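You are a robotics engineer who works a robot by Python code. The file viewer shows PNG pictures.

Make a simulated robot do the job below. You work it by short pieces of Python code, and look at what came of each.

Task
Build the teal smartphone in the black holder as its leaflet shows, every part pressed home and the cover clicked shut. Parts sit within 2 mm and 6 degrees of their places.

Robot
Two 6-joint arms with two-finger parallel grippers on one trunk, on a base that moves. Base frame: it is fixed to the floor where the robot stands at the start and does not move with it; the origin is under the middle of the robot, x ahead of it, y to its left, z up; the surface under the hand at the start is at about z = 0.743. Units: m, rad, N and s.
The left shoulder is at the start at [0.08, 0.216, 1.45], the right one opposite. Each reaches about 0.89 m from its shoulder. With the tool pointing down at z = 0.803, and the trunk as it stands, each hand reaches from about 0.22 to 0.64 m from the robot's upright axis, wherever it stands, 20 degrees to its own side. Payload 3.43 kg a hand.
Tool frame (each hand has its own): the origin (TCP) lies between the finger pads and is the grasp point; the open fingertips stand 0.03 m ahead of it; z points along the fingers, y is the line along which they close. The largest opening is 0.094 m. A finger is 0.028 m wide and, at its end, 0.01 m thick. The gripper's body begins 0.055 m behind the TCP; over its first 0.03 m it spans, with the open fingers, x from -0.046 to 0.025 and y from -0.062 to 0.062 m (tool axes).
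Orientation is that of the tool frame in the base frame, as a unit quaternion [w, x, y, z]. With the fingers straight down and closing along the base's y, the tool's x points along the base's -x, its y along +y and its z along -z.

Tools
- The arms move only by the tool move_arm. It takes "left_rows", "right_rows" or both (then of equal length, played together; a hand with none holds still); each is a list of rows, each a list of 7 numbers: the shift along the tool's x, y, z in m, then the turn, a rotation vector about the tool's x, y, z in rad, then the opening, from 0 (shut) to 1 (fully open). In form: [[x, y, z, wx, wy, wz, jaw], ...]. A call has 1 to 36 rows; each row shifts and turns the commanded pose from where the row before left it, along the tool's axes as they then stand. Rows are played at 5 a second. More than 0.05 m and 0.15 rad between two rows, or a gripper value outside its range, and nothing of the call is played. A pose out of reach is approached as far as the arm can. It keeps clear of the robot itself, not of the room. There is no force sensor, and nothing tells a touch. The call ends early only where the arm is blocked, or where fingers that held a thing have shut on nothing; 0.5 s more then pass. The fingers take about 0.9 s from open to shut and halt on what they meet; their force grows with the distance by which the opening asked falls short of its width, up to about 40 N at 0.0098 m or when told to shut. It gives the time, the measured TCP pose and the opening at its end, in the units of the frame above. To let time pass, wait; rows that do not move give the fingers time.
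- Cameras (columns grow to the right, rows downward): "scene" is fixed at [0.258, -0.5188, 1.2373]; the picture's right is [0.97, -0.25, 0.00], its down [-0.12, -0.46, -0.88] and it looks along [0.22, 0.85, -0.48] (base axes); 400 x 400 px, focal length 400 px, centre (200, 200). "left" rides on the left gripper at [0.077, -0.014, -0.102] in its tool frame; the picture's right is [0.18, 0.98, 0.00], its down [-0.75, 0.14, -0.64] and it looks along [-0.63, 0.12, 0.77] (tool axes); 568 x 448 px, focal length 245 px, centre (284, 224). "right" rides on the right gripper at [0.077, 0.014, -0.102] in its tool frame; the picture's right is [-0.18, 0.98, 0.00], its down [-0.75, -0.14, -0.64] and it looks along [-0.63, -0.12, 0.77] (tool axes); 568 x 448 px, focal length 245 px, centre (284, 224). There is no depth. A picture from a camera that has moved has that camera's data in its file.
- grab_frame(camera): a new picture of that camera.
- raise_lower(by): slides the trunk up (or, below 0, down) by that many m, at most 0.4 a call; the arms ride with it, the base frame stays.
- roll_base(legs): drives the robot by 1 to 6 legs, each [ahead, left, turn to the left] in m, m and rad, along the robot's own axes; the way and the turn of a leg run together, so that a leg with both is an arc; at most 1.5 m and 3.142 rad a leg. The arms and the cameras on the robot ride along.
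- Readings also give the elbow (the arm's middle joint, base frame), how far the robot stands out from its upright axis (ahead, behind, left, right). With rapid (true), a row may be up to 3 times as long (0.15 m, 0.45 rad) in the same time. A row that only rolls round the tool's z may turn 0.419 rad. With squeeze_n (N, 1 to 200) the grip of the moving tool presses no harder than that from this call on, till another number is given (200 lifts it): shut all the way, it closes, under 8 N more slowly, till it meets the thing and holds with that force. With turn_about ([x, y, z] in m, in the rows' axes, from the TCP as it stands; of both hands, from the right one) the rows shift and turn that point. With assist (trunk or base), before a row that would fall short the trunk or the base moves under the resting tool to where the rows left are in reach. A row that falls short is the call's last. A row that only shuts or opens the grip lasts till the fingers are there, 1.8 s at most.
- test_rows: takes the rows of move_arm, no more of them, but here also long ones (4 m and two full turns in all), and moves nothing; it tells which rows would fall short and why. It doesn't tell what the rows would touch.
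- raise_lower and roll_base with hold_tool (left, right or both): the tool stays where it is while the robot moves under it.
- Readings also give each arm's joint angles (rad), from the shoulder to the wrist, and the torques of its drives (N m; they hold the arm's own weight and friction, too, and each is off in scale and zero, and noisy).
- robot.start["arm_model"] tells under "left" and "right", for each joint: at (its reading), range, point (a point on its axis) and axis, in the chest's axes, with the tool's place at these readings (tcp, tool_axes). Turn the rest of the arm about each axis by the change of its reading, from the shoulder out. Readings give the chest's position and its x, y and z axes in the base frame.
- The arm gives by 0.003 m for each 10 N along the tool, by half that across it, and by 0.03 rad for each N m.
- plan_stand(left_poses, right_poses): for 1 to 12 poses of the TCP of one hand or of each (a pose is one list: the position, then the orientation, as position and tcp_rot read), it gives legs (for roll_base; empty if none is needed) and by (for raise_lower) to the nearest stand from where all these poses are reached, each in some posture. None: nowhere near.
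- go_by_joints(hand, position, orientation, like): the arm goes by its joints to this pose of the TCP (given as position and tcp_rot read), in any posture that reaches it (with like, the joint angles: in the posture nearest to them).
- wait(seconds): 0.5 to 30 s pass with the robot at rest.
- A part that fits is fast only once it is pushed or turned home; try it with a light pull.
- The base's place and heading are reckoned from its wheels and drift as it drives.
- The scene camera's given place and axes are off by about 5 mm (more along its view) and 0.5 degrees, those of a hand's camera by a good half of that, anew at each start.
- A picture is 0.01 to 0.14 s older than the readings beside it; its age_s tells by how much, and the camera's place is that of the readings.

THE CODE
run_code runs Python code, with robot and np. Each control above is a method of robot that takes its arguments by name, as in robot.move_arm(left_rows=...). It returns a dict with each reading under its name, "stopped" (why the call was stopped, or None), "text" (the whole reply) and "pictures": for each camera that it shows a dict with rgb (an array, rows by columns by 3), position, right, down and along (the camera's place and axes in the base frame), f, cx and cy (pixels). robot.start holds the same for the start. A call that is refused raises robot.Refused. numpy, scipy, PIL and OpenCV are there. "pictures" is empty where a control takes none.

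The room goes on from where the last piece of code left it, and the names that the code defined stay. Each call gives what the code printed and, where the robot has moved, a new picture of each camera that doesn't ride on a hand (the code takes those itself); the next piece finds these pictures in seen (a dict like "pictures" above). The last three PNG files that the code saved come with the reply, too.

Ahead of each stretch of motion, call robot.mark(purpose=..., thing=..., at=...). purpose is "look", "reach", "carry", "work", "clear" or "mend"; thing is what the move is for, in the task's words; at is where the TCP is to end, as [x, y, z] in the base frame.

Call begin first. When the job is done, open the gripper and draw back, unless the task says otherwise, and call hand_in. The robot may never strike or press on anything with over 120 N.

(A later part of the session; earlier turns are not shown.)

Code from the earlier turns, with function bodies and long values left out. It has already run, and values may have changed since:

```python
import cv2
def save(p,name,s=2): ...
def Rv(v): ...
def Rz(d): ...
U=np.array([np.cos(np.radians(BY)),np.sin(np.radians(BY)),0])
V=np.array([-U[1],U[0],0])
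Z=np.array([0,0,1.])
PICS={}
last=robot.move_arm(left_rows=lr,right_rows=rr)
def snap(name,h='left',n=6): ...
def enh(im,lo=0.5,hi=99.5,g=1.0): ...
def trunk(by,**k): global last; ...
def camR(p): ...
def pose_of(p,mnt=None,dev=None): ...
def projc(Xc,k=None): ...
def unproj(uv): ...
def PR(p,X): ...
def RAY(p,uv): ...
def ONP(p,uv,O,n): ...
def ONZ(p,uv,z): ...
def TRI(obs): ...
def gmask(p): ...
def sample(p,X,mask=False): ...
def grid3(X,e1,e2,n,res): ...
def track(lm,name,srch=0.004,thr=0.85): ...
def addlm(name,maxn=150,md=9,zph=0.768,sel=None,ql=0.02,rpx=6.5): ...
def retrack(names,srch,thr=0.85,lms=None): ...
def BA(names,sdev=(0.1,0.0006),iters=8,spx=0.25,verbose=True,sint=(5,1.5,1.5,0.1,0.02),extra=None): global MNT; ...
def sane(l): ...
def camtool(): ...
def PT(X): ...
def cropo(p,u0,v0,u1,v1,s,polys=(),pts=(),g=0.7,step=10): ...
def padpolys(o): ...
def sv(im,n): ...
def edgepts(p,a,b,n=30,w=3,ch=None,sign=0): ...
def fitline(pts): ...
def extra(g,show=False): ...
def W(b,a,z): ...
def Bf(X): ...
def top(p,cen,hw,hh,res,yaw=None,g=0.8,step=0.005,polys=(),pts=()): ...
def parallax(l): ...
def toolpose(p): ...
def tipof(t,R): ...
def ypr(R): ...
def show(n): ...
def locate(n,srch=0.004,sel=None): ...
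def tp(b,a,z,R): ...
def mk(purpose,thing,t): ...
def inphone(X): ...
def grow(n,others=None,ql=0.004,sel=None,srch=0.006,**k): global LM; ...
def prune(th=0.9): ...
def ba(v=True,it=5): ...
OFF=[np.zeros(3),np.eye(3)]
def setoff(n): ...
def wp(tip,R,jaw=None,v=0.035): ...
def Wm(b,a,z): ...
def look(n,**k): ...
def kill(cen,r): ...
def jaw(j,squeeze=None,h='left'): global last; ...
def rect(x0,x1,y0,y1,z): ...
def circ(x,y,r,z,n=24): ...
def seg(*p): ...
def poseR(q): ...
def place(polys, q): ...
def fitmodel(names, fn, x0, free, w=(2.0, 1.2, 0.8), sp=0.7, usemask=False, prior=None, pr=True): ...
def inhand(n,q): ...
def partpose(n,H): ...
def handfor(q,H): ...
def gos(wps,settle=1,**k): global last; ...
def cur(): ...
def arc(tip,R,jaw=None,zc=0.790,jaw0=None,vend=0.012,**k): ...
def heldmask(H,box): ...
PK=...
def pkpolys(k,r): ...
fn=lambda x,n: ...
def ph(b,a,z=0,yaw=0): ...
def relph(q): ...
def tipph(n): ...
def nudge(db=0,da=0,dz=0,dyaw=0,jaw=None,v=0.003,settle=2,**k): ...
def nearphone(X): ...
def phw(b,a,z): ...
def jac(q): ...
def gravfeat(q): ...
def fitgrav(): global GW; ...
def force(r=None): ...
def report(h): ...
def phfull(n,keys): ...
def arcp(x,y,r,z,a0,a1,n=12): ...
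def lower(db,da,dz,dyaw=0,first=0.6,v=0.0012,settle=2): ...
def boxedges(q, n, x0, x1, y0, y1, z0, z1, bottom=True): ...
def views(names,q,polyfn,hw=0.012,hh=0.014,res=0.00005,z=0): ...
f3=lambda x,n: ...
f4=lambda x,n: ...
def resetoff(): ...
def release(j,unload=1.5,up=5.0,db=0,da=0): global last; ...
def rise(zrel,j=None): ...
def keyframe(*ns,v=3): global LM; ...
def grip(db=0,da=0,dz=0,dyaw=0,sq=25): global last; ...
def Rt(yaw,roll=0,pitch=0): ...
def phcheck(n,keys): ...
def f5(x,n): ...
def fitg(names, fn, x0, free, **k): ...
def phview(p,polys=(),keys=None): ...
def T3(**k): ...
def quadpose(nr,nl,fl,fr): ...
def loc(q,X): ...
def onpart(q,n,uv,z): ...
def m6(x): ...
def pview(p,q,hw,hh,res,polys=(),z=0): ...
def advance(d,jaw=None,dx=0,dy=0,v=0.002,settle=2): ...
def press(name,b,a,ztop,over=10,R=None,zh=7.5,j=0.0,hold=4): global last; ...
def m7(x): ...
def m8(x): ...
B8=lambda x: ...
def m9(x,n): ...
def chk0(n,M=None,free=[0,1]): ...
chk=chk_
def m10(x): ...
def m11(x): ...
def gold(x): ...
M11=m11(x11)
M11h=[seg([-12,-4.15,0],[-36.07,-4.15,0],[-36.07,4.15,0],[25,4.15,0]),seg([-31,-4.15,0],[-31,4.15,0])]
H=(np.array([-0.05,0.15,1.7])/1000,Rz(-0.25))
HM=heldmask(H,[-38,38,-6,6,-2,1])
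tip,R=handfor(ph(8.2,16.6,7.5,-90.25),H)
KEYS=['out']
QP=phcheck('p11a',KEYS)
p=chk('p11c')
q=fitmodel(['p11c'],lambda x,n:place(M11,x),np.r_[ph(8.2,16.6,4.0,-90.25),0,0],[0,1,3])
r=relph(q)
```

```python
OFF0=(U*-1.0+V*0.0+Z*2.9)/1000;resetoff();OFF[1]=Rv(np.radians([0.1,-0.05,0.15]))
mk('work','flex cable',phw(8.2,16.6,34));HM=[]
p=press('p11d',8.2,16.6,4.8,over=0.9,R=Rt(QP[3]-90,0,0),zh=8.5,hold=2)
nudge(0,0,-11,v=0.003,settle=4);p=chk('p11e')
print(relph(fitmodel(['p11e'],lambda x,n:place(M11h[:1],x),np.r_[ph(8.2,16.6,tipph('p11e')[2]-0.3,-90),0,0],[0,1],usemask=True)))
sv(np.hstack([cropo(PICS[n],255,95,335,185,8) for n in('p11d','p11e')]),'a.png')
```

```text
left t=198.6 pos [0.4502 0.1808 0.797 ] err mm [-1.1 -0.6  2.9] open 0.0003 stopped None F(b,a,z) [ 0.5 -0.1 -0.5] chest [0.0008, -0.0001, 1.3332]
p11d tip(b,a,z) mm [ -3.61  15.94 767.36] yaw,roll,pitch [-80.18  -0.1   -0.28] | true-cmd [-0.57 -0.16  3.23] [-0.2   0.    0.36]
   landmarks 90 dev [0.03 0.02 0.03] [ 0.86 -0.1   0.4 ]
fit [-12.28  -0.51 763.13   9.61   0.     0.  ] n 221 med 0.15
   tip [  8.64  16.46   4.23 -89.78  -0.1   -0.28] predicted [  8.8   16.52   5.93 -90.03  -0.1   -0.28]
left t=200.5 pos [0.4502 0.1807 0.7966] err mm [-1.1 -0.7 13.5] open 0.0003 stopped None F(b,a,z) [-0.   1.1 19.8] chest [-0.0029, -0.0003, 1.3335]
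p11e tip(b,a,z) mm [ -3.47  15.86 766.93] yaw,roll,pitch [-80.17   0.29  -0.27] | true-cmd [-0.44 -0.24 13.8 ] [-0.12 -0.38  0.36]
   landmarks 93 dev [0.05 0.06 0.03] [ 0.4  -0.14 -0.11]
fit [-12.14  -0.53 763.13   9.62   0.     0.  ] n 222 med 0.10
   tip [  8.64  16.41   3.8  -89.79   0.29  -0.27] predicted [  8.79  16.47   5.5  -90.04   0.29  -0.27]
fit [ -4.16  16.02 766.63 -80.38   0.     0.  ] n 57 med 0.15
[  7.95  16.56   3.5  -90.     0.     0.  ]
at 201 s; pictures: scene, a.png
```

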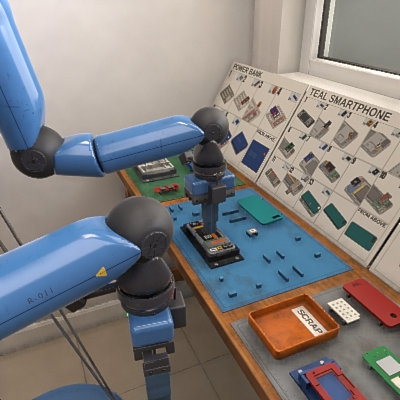

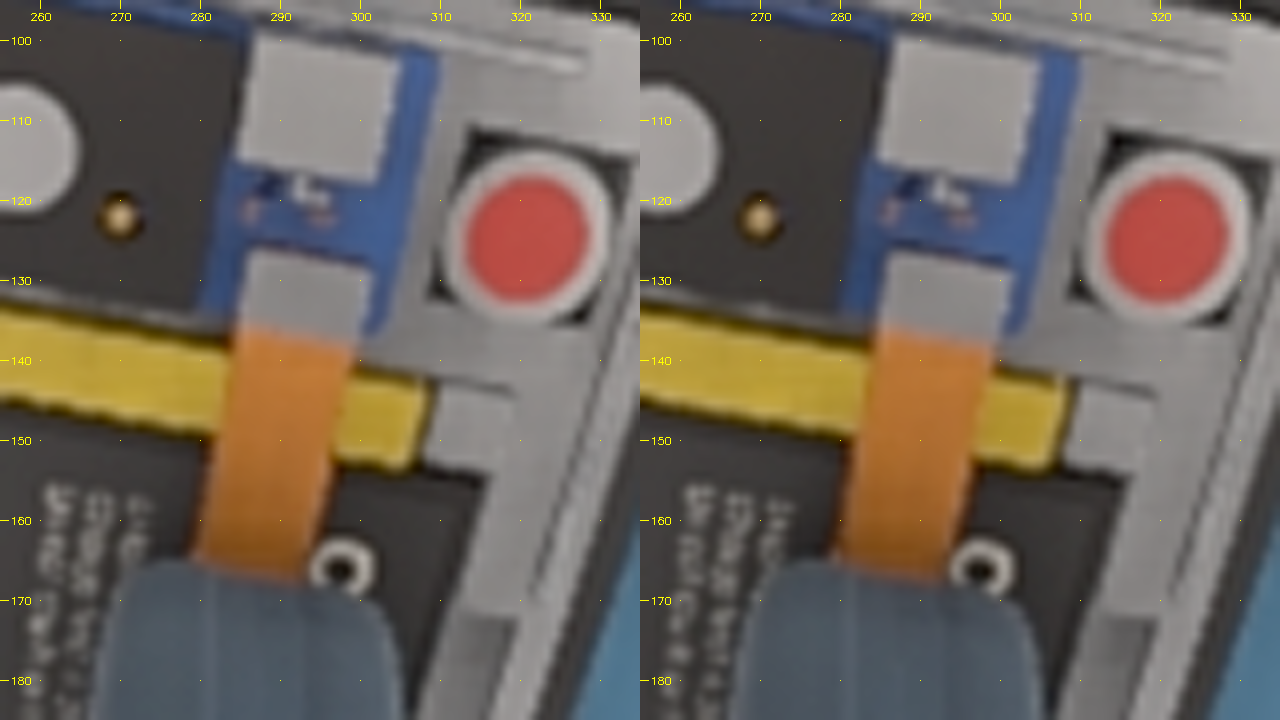

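```python
mk('work','flex cable (light pull)',phw(8.1,16.6,33))
OFF0=(U*-0.7+V*-0.1+Z*3.0)/1000
t,R=cur();gos([wp(t+Z*0.0145,R,0,0.008)],settle=0,ease=False)
OFF[0]=OFF0.copy()
gos([wp(phw(8.1,16.6,7.3),R,0.2,0.0002),wp(phw(8.1,16.6,2.6),R,0.2,0.0015)],settle=1,ease=False)
p=chk('p11f')
q=fitmodel(['p11f'],lambda x,n:place(M11,x),np.r_[ph(8.2,16.6,4.0,-90.25),0,0],[0,1,3]);r=relph(q);print(r)
print(relph(fitmodel(['p11f'],lambda x,n:place(M11,x),q,[0,1,2,3])))
sv(cropo(p,245,95,345,245,7,[PR(p,pl) for pl in place(M11,ph(8.2,16.6,4.0,-90.25))]),'a.png')
```

```text
left t=201.4 pos [0.4493 0.1811 0.8   ] err mm [-2.  -0.3  2.4] open 0.0003 stopped None F(b,a,z) [-0.2 -0.7 -1.2] chest [-0.001, -0.0009, 1.3341]
left t=203.3 pos [0.4497 0.1805 0.7978] err mm [-1.3 -0.9  5.1] open 0.0191 stopped None F(b,a,z) [ 0.5 -0.5  1. ] chest [-0.0007, -0.0009, 1.3342]
p11f tip(b,a,z) mm [ -4.73  15.85 766.38] yaw,roll,pitch [-80.17  -0.1   -0.3 ] | true-cmd [-1.42 -0.31  3.65] [-0.21 -0.    0.36]
   landmarks 81 dev [-0.04 -0.01 -0.01] [-0.36 -1.06  0.81]
fit [-12.28  -0.5  763.13   9.61   0.     0.  ] n 147 med 0.15
   tip [  7.52  16.35   3.25 -89.79  -0.1   -0.3 ] predicted [  7.68  16.41   4.95 -90.04  -0.1   -0.3 ]
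fit [ -4.11  16.15 767.13 -79.9    0.     0.  ] n 231 med 0.14
[  8.15  16.66   4.   -89.51   0.     0.  ]
fit [ -4.1   16.12 767.05 -79.9    0.     0.  ] n 233 med 0.14
[  8.16  16.63   3.92 -89.52   0.     0.  ]
at 203 s; pictures: scene, a.png
```

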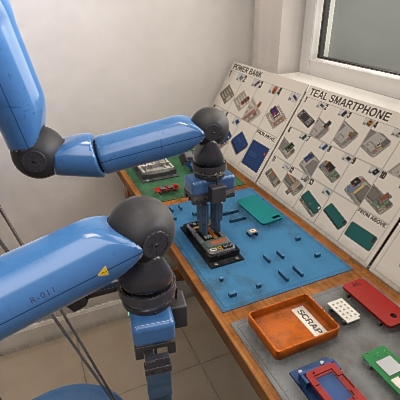

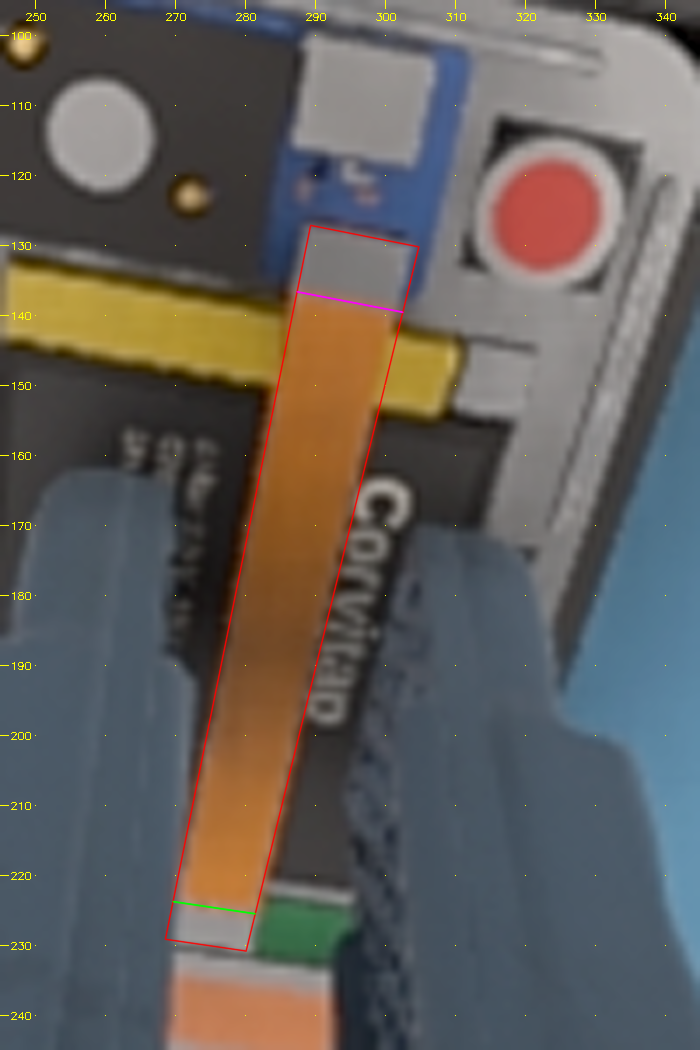

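```python
grip(0.45,0,-0.3,sq=1);p=chk('p11g')
def ph6(n): return fitmodel([n],lambda x,n:place(pkpolys('out',PK['out'])+[circ(22.2,55.9,4.0,1.8),circ(-11.9,55.7,3.78,3.6)],x),QP,range(6),usemask=True,w=(2,1.2,0.8))
nudge(0,0,1.8,v=0.001,settle=1);p=chk('p11h')
sv(np.hstack([cropo(PICS[n],225,70,350,195,6) for n in('p11g','p11h')]),'a.png')
A_,B_=[PICS[n]['rgb'].astype(float) for n in('p11g','p11h')];B_*=A_.mean()/B_.mean()
sv(cv2.resize(np.clip(128+3*(A_-B_),0,255).astype(np.uint8)[:280,150:450],None,fx=4,fy=4),'b.png')
```

```text
left t=204.6 pos [0.4504 0.1813 0.796 ] err mm [-1.1 -0.2  3.6] open 0.0082 stopped None F(b,a,z) [-0.3  0.2  0.9] chest [-0.0006, -0.0008, 1.3342]
p11g tip(b,a,z) mm [ -3.87  15.59 765.87] yaw,roll,pitch [-80.16  -0.11  -0.22] | true-cmd [-1.   -0.56  3.44] [-0.14  0.02  0.37]
   landmarks 91 dev [-0.06  0.05  0.11] [-0.43 -0.13 -0.3 ]
fit [-12.    -0.47 763.13   9.42   0.     0.  ] n 182 med 0.15
   tip [  8.05  16.1    2.74 -89.59  -0.11  -0.22] predicted [  8.2   16.16   4.44 -89.84  -0.11  -0.22]
left t=205.3 pos [0.4507 0.1808 0.7969] err mm [-0.8 -0.7  2.7] open 0.0082 stopped None F(b,a,z) [-0.5 -0.1 -0.5] chest [-0.0005, -0.0008, 1.3342]
p11h tip(b,a,z) mm [ -3.6   16.49 766.41] yaw,roll,pitch [-80.16  -0.13  -0.23] | true-cmd [-0.73  0.34  2.18] [-0.15  0.04  0.38]
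   landmarks 91 dev [-0.04  0.02 -0.05] [ 1.83 -0.38  0.23]
fit [-11.73   0.06 763.13   9.38   0.     0.  ] n 181 med 0.15
   tip [  8.05  16.47   3.28 -89.53  -0.13  -0.23] predicted [  8.2   16.53   4.98 -89.78  -0.13  -0.23]
at 205 s; pictures: scene, a.png, b.png
```

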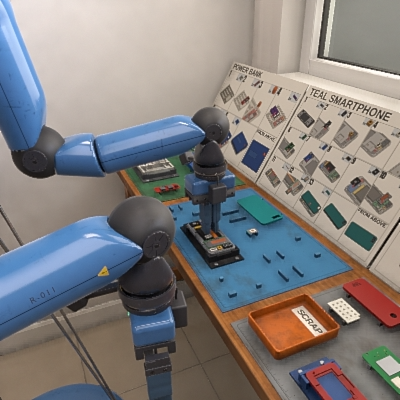

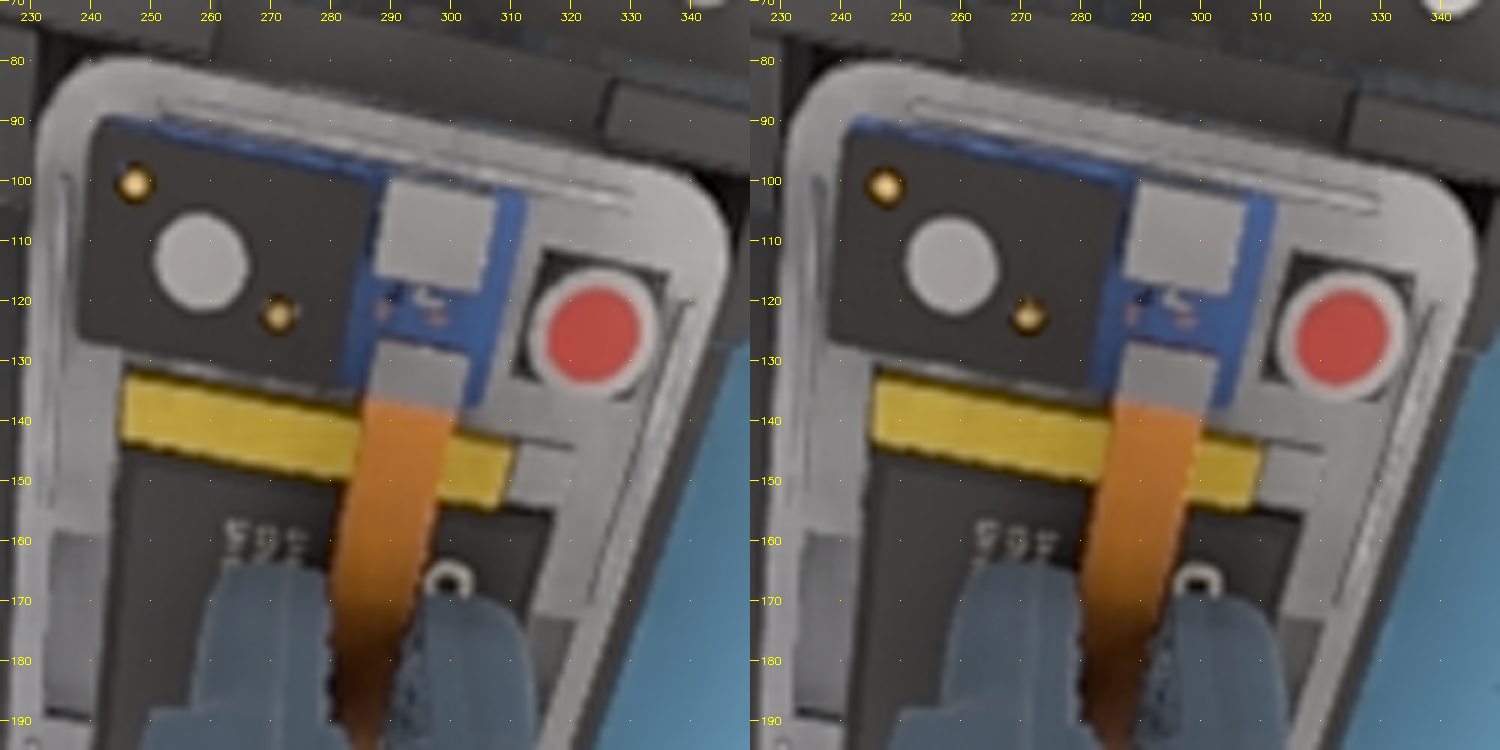

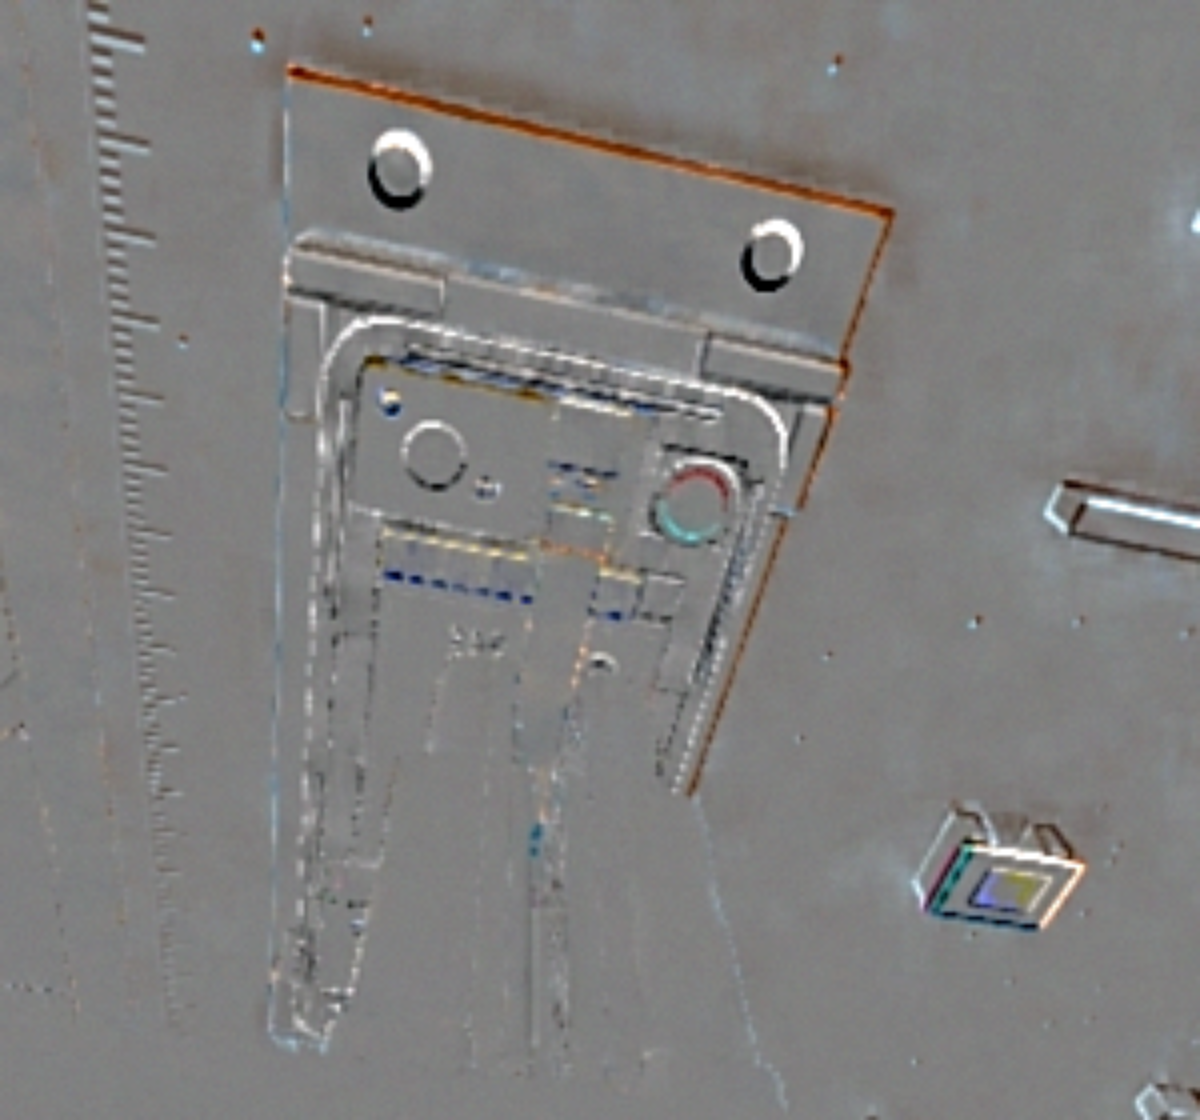

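```python
Xs=Wm(93,-7,753)
def around(n,X,w,h,s,polys=(),g=0.7):
    u,v=PR(PICS[n],X);u=int(u);v=int(v);return cropo(PICS[n],u-w,v-h,u+w,v+h,s,[(PR(PICS[n],np.vstack([pl,pl[::-1]])),(255,0,0)) for pl in polys],g=g)
sv(np.vstack([np.hstack([around(n,Xs,35,30,7) for n in ns]) for ns in (['p8b','p11b','g2b'],['M','g9b','p10b'])]),'a.png')
Xl=phw(-26.6,-29,-1)
sv(np.vstack([np.hstack([around(n,Xl,28,20,9) for n in ns]) for ns in (['p7c','g5b','g3b'],['p3c','p2v','p4b'])]),'b.png')
```

```text
Traceback (most recent call last):
  File "code106", line 7, in <module>
    sv(np.vstack([np.hstack([around(n,Xl,28,20,9) for n in ns]) for ns in (['p7c','g5b','g3b'],['p3c','p2v','p4b'])]),'b.png')
                             ~~~~~~^^^^^^^^^^^^^^
  File "code106", line 4, in around
    u,v=PR(PICS[n],X);u=int(u);v=int(v);return cropo(PICS[n],u-w,v-h,u+w,v+h,s,[(PR(PICS[n],np.vstack([pl,pl[::-1]])),(255,0,0)) for pl in polys],g=g)
                                               ~~~~~^^^^^^^^^^^^^^^^^^^^^^^^^^^^^^^^^^^^^^^^^^^^^^^^^^^^^^^^^^^^^^^^^^^^^^^^^^^^^^^^^^^^^^^^^^^^^^^^^^
  File "code14", line 10, in cropo
    q=dict(rgb=(255*(p['rgb']/255.)**g).astype(np.uint8));im=crop(q,u0,v0,u1,v1,s,None,step)
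                                                             ~~~~^^^^^^^^^^^^^^^^^^^^^^^^^^^
  File "code3", line 3, in crop
    im=cv2.resize(p['rgb'][v0:v1,u0:u1],None,fx=s,fy=s,interpolation=cv2.INTER_CUBIC).copy()
       ~~~~~~~~~~^^^^^^^^^^^^^^^^^^^^^^^^^^^^^^^^^^^^^^^^^^^^^^^^^^^^^^^^^^^^^^^^^^^^
cv2.error: OpenCV(4.12.0) /io/opencv/modules/imgproc/src/resize.cpp:4208: error: (-215:Assertion failed) !ssize.empty() in function 'resize'
at 205 s; pictures: a.png
```

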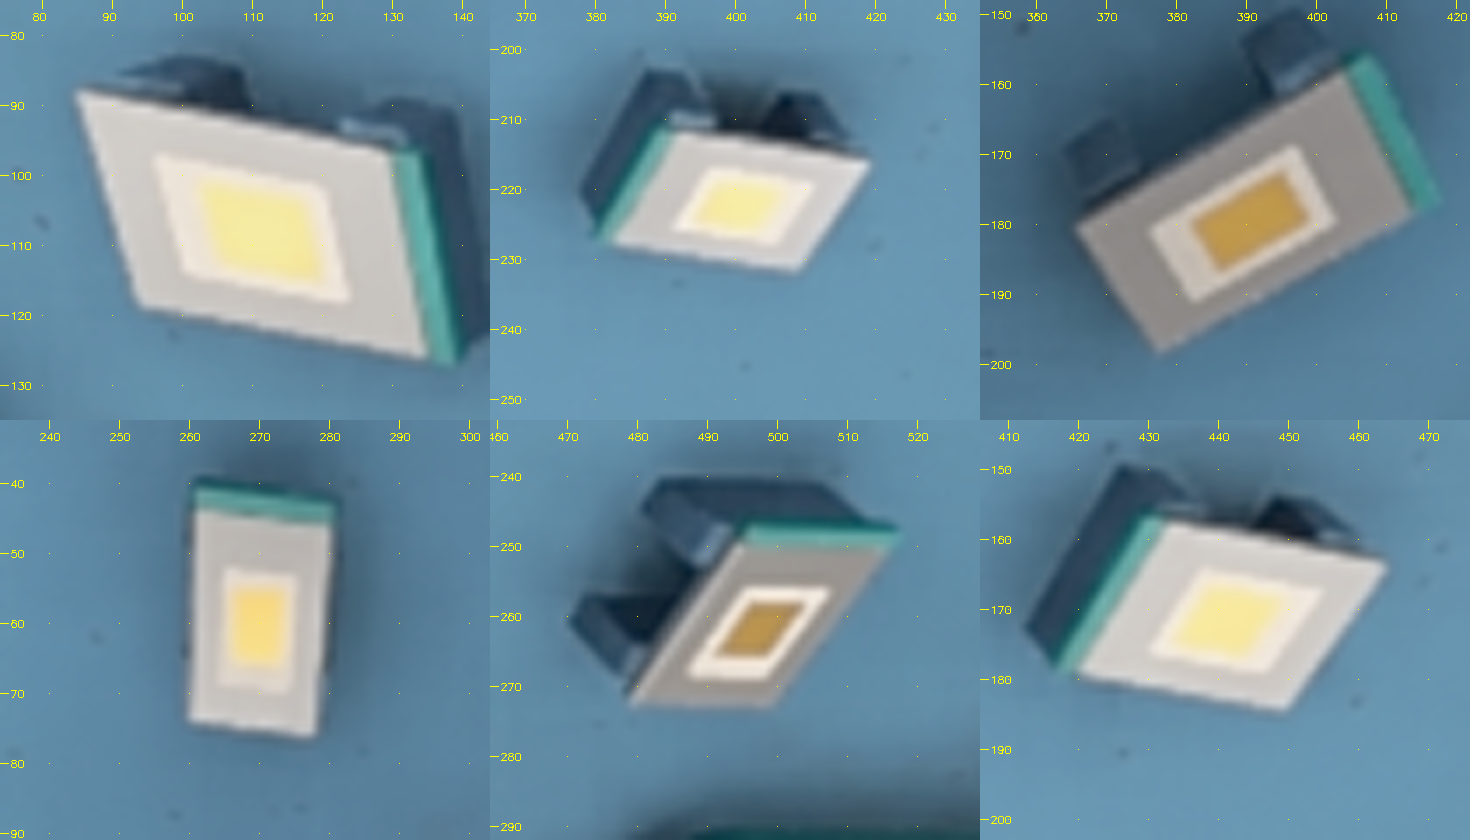

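```python
p=snap('now')
im=np.vstack([np.hstack([PICS[n]['rgb'] for n in ['now','p11a','p8a']]),np.hstack([PICS[n]['rgb'] for n in ['M','g9a','g6a']])])
sv(im,'a.png')
cen=Wm(93,-7,753.1)
ims=[]
for n in ['p8a','p11a','g2a','M','g9a','p9a']:
    i=top(PICS[n],cen,0.02,0.02,0.00008);cv2.putText(i,n,(30,40),0,0.7,(255,0,0),2);ims.append(i)
sv(np.vstack([np.hstack(ims[:3]),np.hstack(ims[3:])]),'b.png')
```

```text
at 205 s; pictures: a.png, b.png
```

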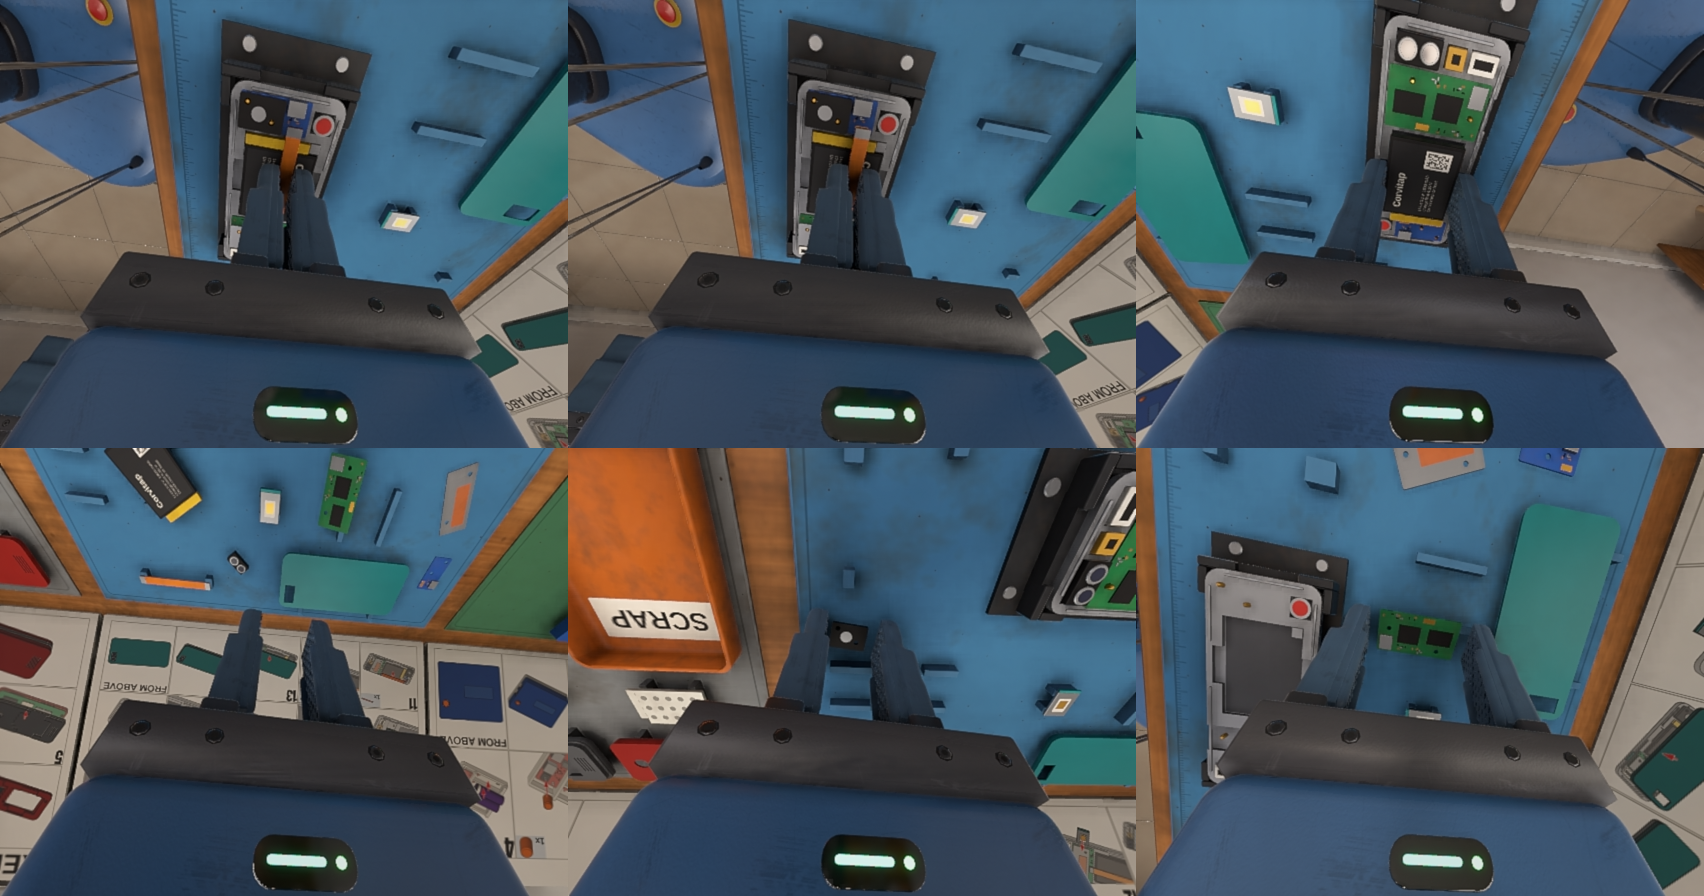

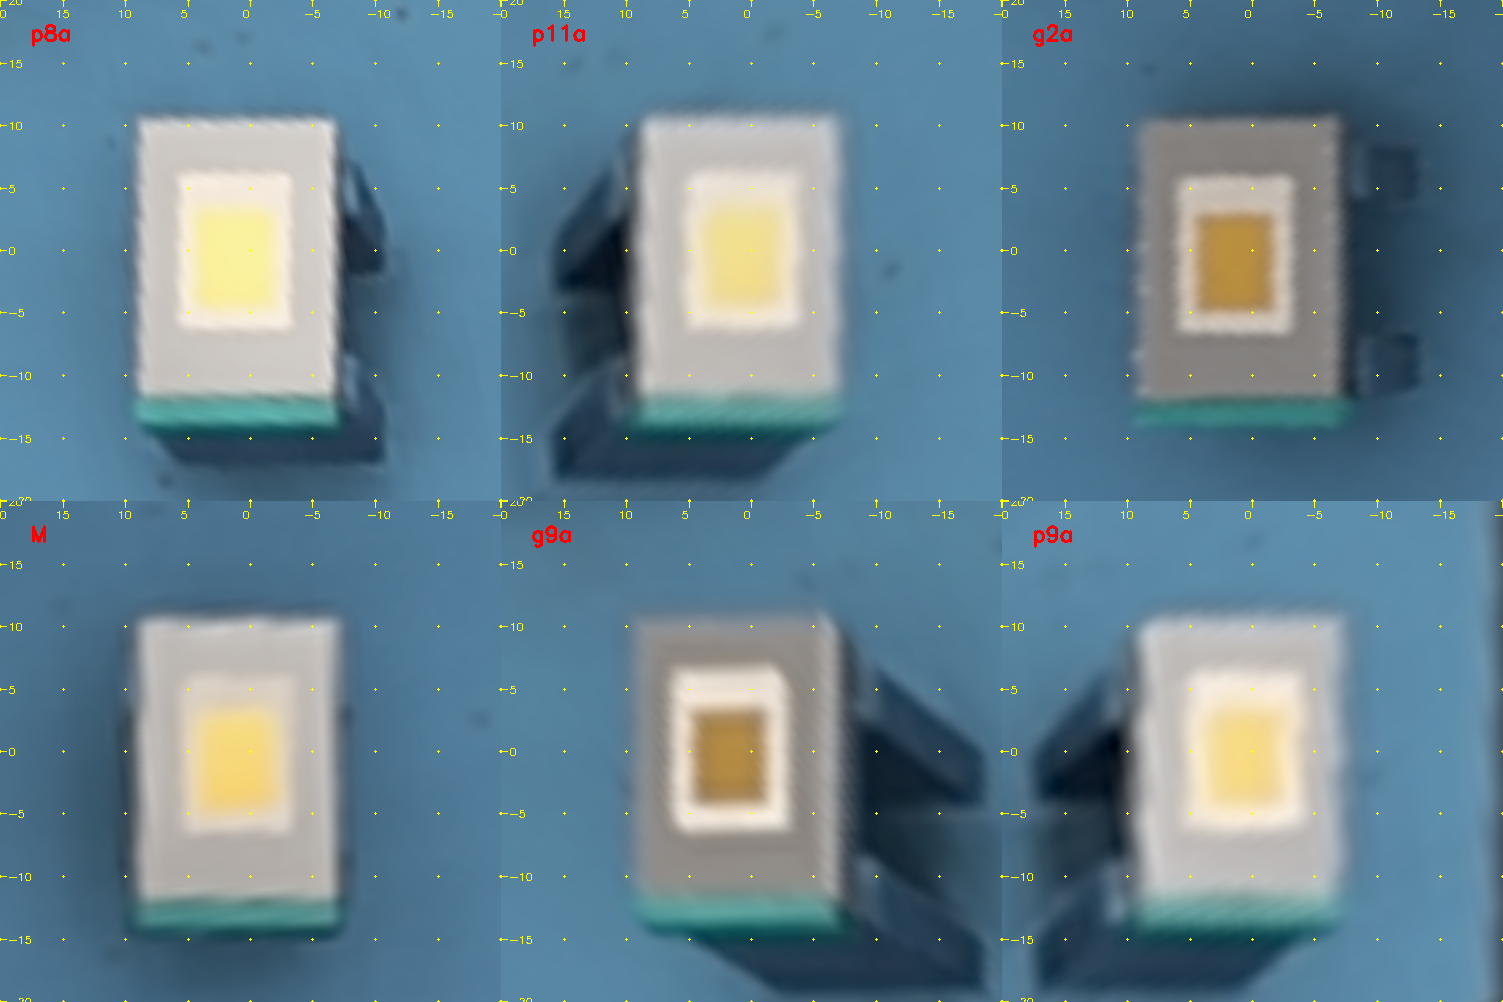

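```python
def simm(x,n=None):
    L,W=x[6],x[7]
    return place([seg([L/2,-W/2,0],[L/2,W/2,0]),seg([-L/2+2.2,-W/2,0],[L/2,-W/2,0]),seg([-L/2+2.2,W/2,0],[L/2,W/2,0]),seg([-L/2+x[8],-W/2,0],[-L/2+x[8],W/2,0]),rect(x[9]-6.15,x[9]+6.15,-4.4,4.4,x[10])],x[:6])
ns=['p8a','p8b','p11a','p11b','g2a','g2b','M','g9a','g9b','p9a']
xs=fitmodel(ns,simm,[91.3,-6,753.1,9.7,0,0,24.5,16,2.2,1.5,0.1],[0,1,2,3,7,8,9,10])
xs2=fitmodel(ns,simm,xs,[0,1,2,3,4,5,7,8,9,10])
ims=[]
for n in ['p8a','p11a','g2a','M','g9a','p9a']:
    u,v=PR(PICS[n],Wm(*xs[:3])[None])[0].astype(int)
    i=cropo(PICS[n],u-32,v-30,u+32,v+30,8);cv2.putText(i,n,(30,40),0,0.7,(255,0,0),2);ims.append(i)
sv(np.vstack([np.hstack(ims[:3]),np.hstack(ims[3:])]),'a.png')
ims=[]
for n in ['p7c','g5a','p3c','p2v','p4a','p10b']:
    u,v=PR(PICS[n],phw(-26,-29,-1)[None])[0].astype(int);print(n,u,v,relph(np.r_[Bf(pose_of(PICS[n])[0])*1000,0,0,0])[:3])
    u=np.clip(u,40,528);v=np.clip(v,35,413)
    i=cropo(PICS[n],u-40,v-35,u+40,v+35,7);cv2.putText(i,n,(30,40),0,0.7,(255,0,0),2);ims.append(i)
sv(np.vstack([np.hstack(ims[:3]),np.hstack(ims[3:])]),'b.png')
p=snap('S3','scene',12)
u,v=PR(p,phw(-26,-29,-1)[None])[0].astype(int);print(u,v)
sv(cropo(p,u-60,v-50,u+90,v+40,8),'c.png')
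```

```text
fit [ 91.23  -5.97 753.16   9.69   0.     0.    24.5   15.91   2.4    1.43   0.43] n 1485 med 0.15
fit [ 91.21  -5.97 753.16   9.74   0.65  -0.16  24.5   15.86   2.42   1.44   0.43] n 1487 med 0.14
p7c 135 131 [-87.2   41.47 133.24]
g5a -3 151 [-109.49  116.98  127.29]
p3c 323 164 [-85.92 -64.17 133.15]
p2v 329 151 [-77.53 -65.33 131.88]
p4a 315 187 [-105.12  -65.38  137.91]
p10b 237 176 [-11.67  50.68 134.72]
284 253
at 205 s; pictures: a.png, b.png, c.png
```

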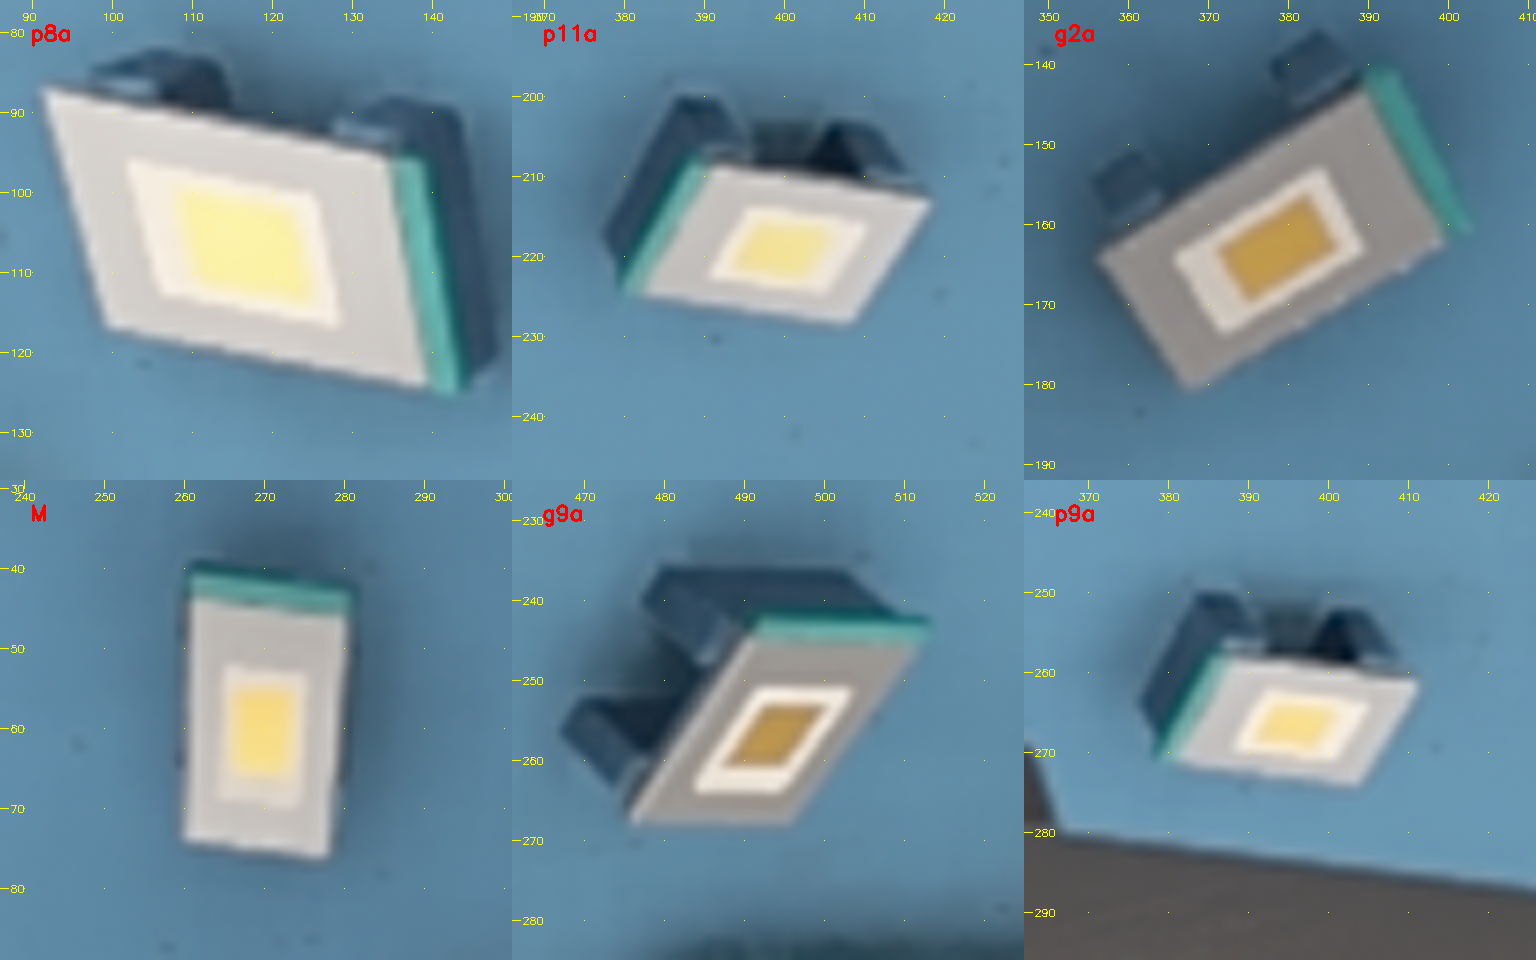

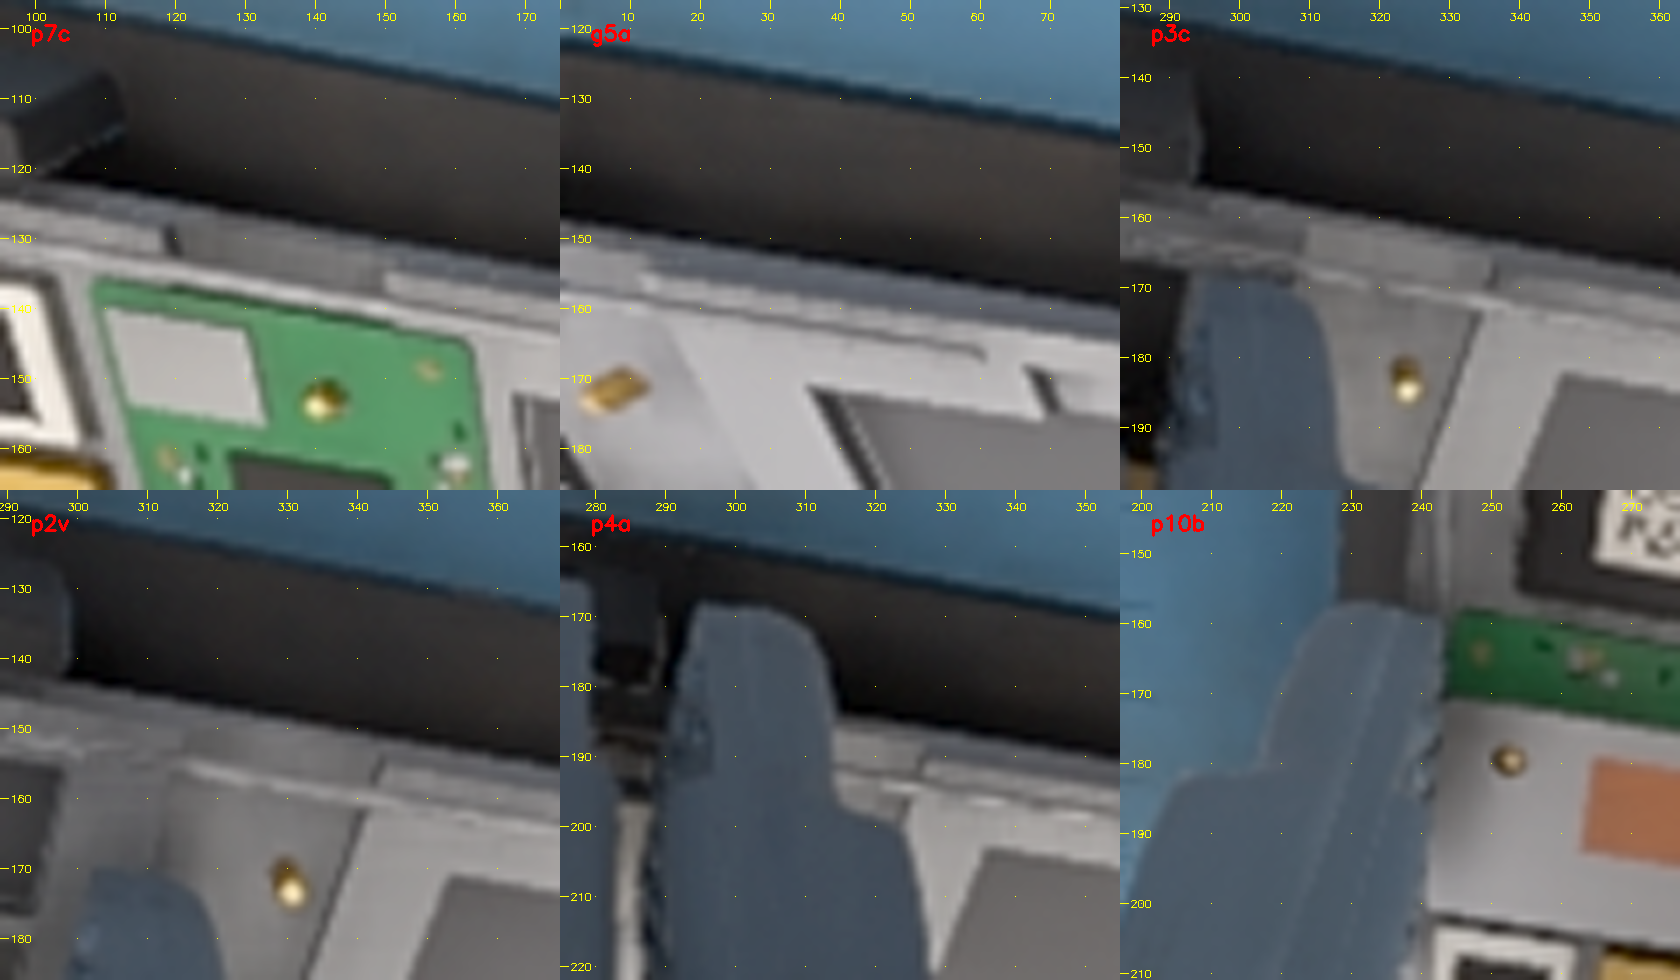

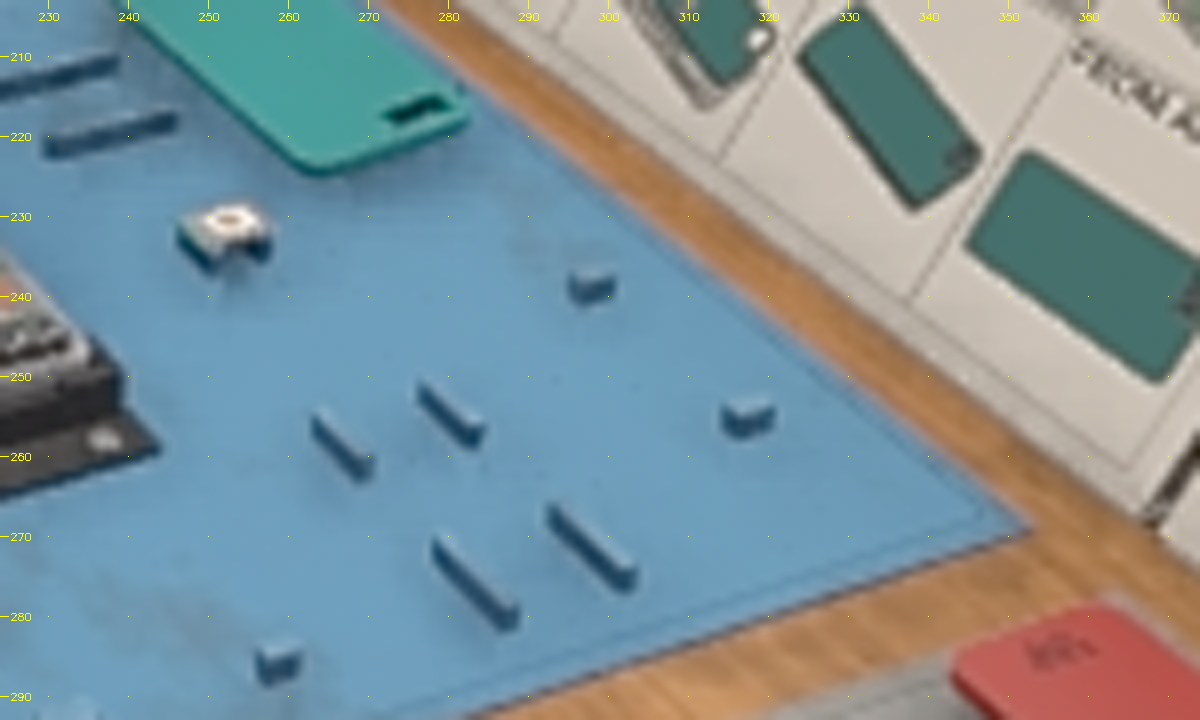

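```python
def simm2(x,n):
    L,W=x[6],x[7];c=poseR(x[:6]).T@(pose_of(PICS[n])[0]-Wm(*x[:3]))*1000
    out=[seg([-L/2+x[8],-W/2,0],[-L/2+x[8],W/2,0]),rect(x[9]-x[10],x[9]+x[10],-x[11],x[11],0.05)]
    if c[0]<L/2+10: out.append(seg([L/2,-W/2,0],[L/2,W/2,0]))
    if c[1]>-W/2-15: out.append(seg([-L/2+2.2,-W/2,0],[L/2,-W/2,0]))
    if c[1]<W/2+15: out.append(seg([-L/2+2.2,W/2,0],[L/2,W/2,0]))
    return place(out,x[:6])
xs=fitmodel(ns,simm2,[91.3,-6,753.3,9.7,0,0,24.5,16,2.2,1.5,6.15,4.4],[0,1,2,3,7,8,9,10,11])
for n in ns: print(n,(Bf(pose_of(PICS[n])[0])*1000-xs[:3]).round(0))
def box(x0,x1,y0,y1,z0,z1): return [rect(x0,x1,y0,y1,z0),rect(x0,x1,y0,y1,z1)]+[seg([x,y,z0],[x,y,z1]) for x in(x0,x1) for y in (y0,y1)]
def showsim(t=1.9,rl=9,rb=(-9.5,-5.5,5.5,9.5),names=['p8a','p11a','g2a','M','g9a','p9a']):
    ims=[]
    for n in names:
        u,v=PR(PICS[n],Wm(*xs[:3])[None])[0].astype(int);p=PICS[n]
        pl=[(PR(p,a),(255,0,0)) for a in place(box(-12.25,12.25,-xs[7]/2,xs[7]/2,-t,0),xs[:6])]+[(PR(p,a),(0,255,0)) for a in place(box(rb[0],rb[1],-rl,rl,742.4-xs[2],-t)+box(rb[2],rb[3],-rl,rl,742.4-xs[2],-t),xs[:6])]
        i=cropo(p,u-34,v-28,u+34,v+24,9,pl);cv2.putText(i,n,(30,40),0,0.7,(255,0,0),2);ims.append(i)
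    sv(np.vstack([np.hstack(ims[:3]),np.hstack(ims[3:])]),'a.png')
showsim()
cen=Wm(158,76,754)
ims=[]
for n in ['M','g6a','g7a','p9a']:
    i=top(PICS[n],cen,0.075,0.04,0.00018);cv2.putText(i,n,(30,40),0,0.7,(255,0,0),2);ims.append(i)
sv(np.vstack([np.hstack(ims[:2]),np.hstack(ims[2:])]),'b.png')
```

```text
fit [ 91.06  -5.95 753.46   9.73   0.     0.    24.5   15.42   2.47   1.62   6.23   4.5 ] n 1226 med 0.10
p8a [-85. -54. 148.]
p8b [-86. -53. 143.]
p11a [-107.  101.  147.]
p11b [-108.  100.  144.]
g2a [  6. -92. 146.]
g2b [  6. -93. 123.]
M [-76.   7. 237.]
g9a [-112. -162.  134.]
g9b [-113. -162.  130.]
p9a [-127.  132.  156.]
at 205 s; pictures: a.png, b.png
```

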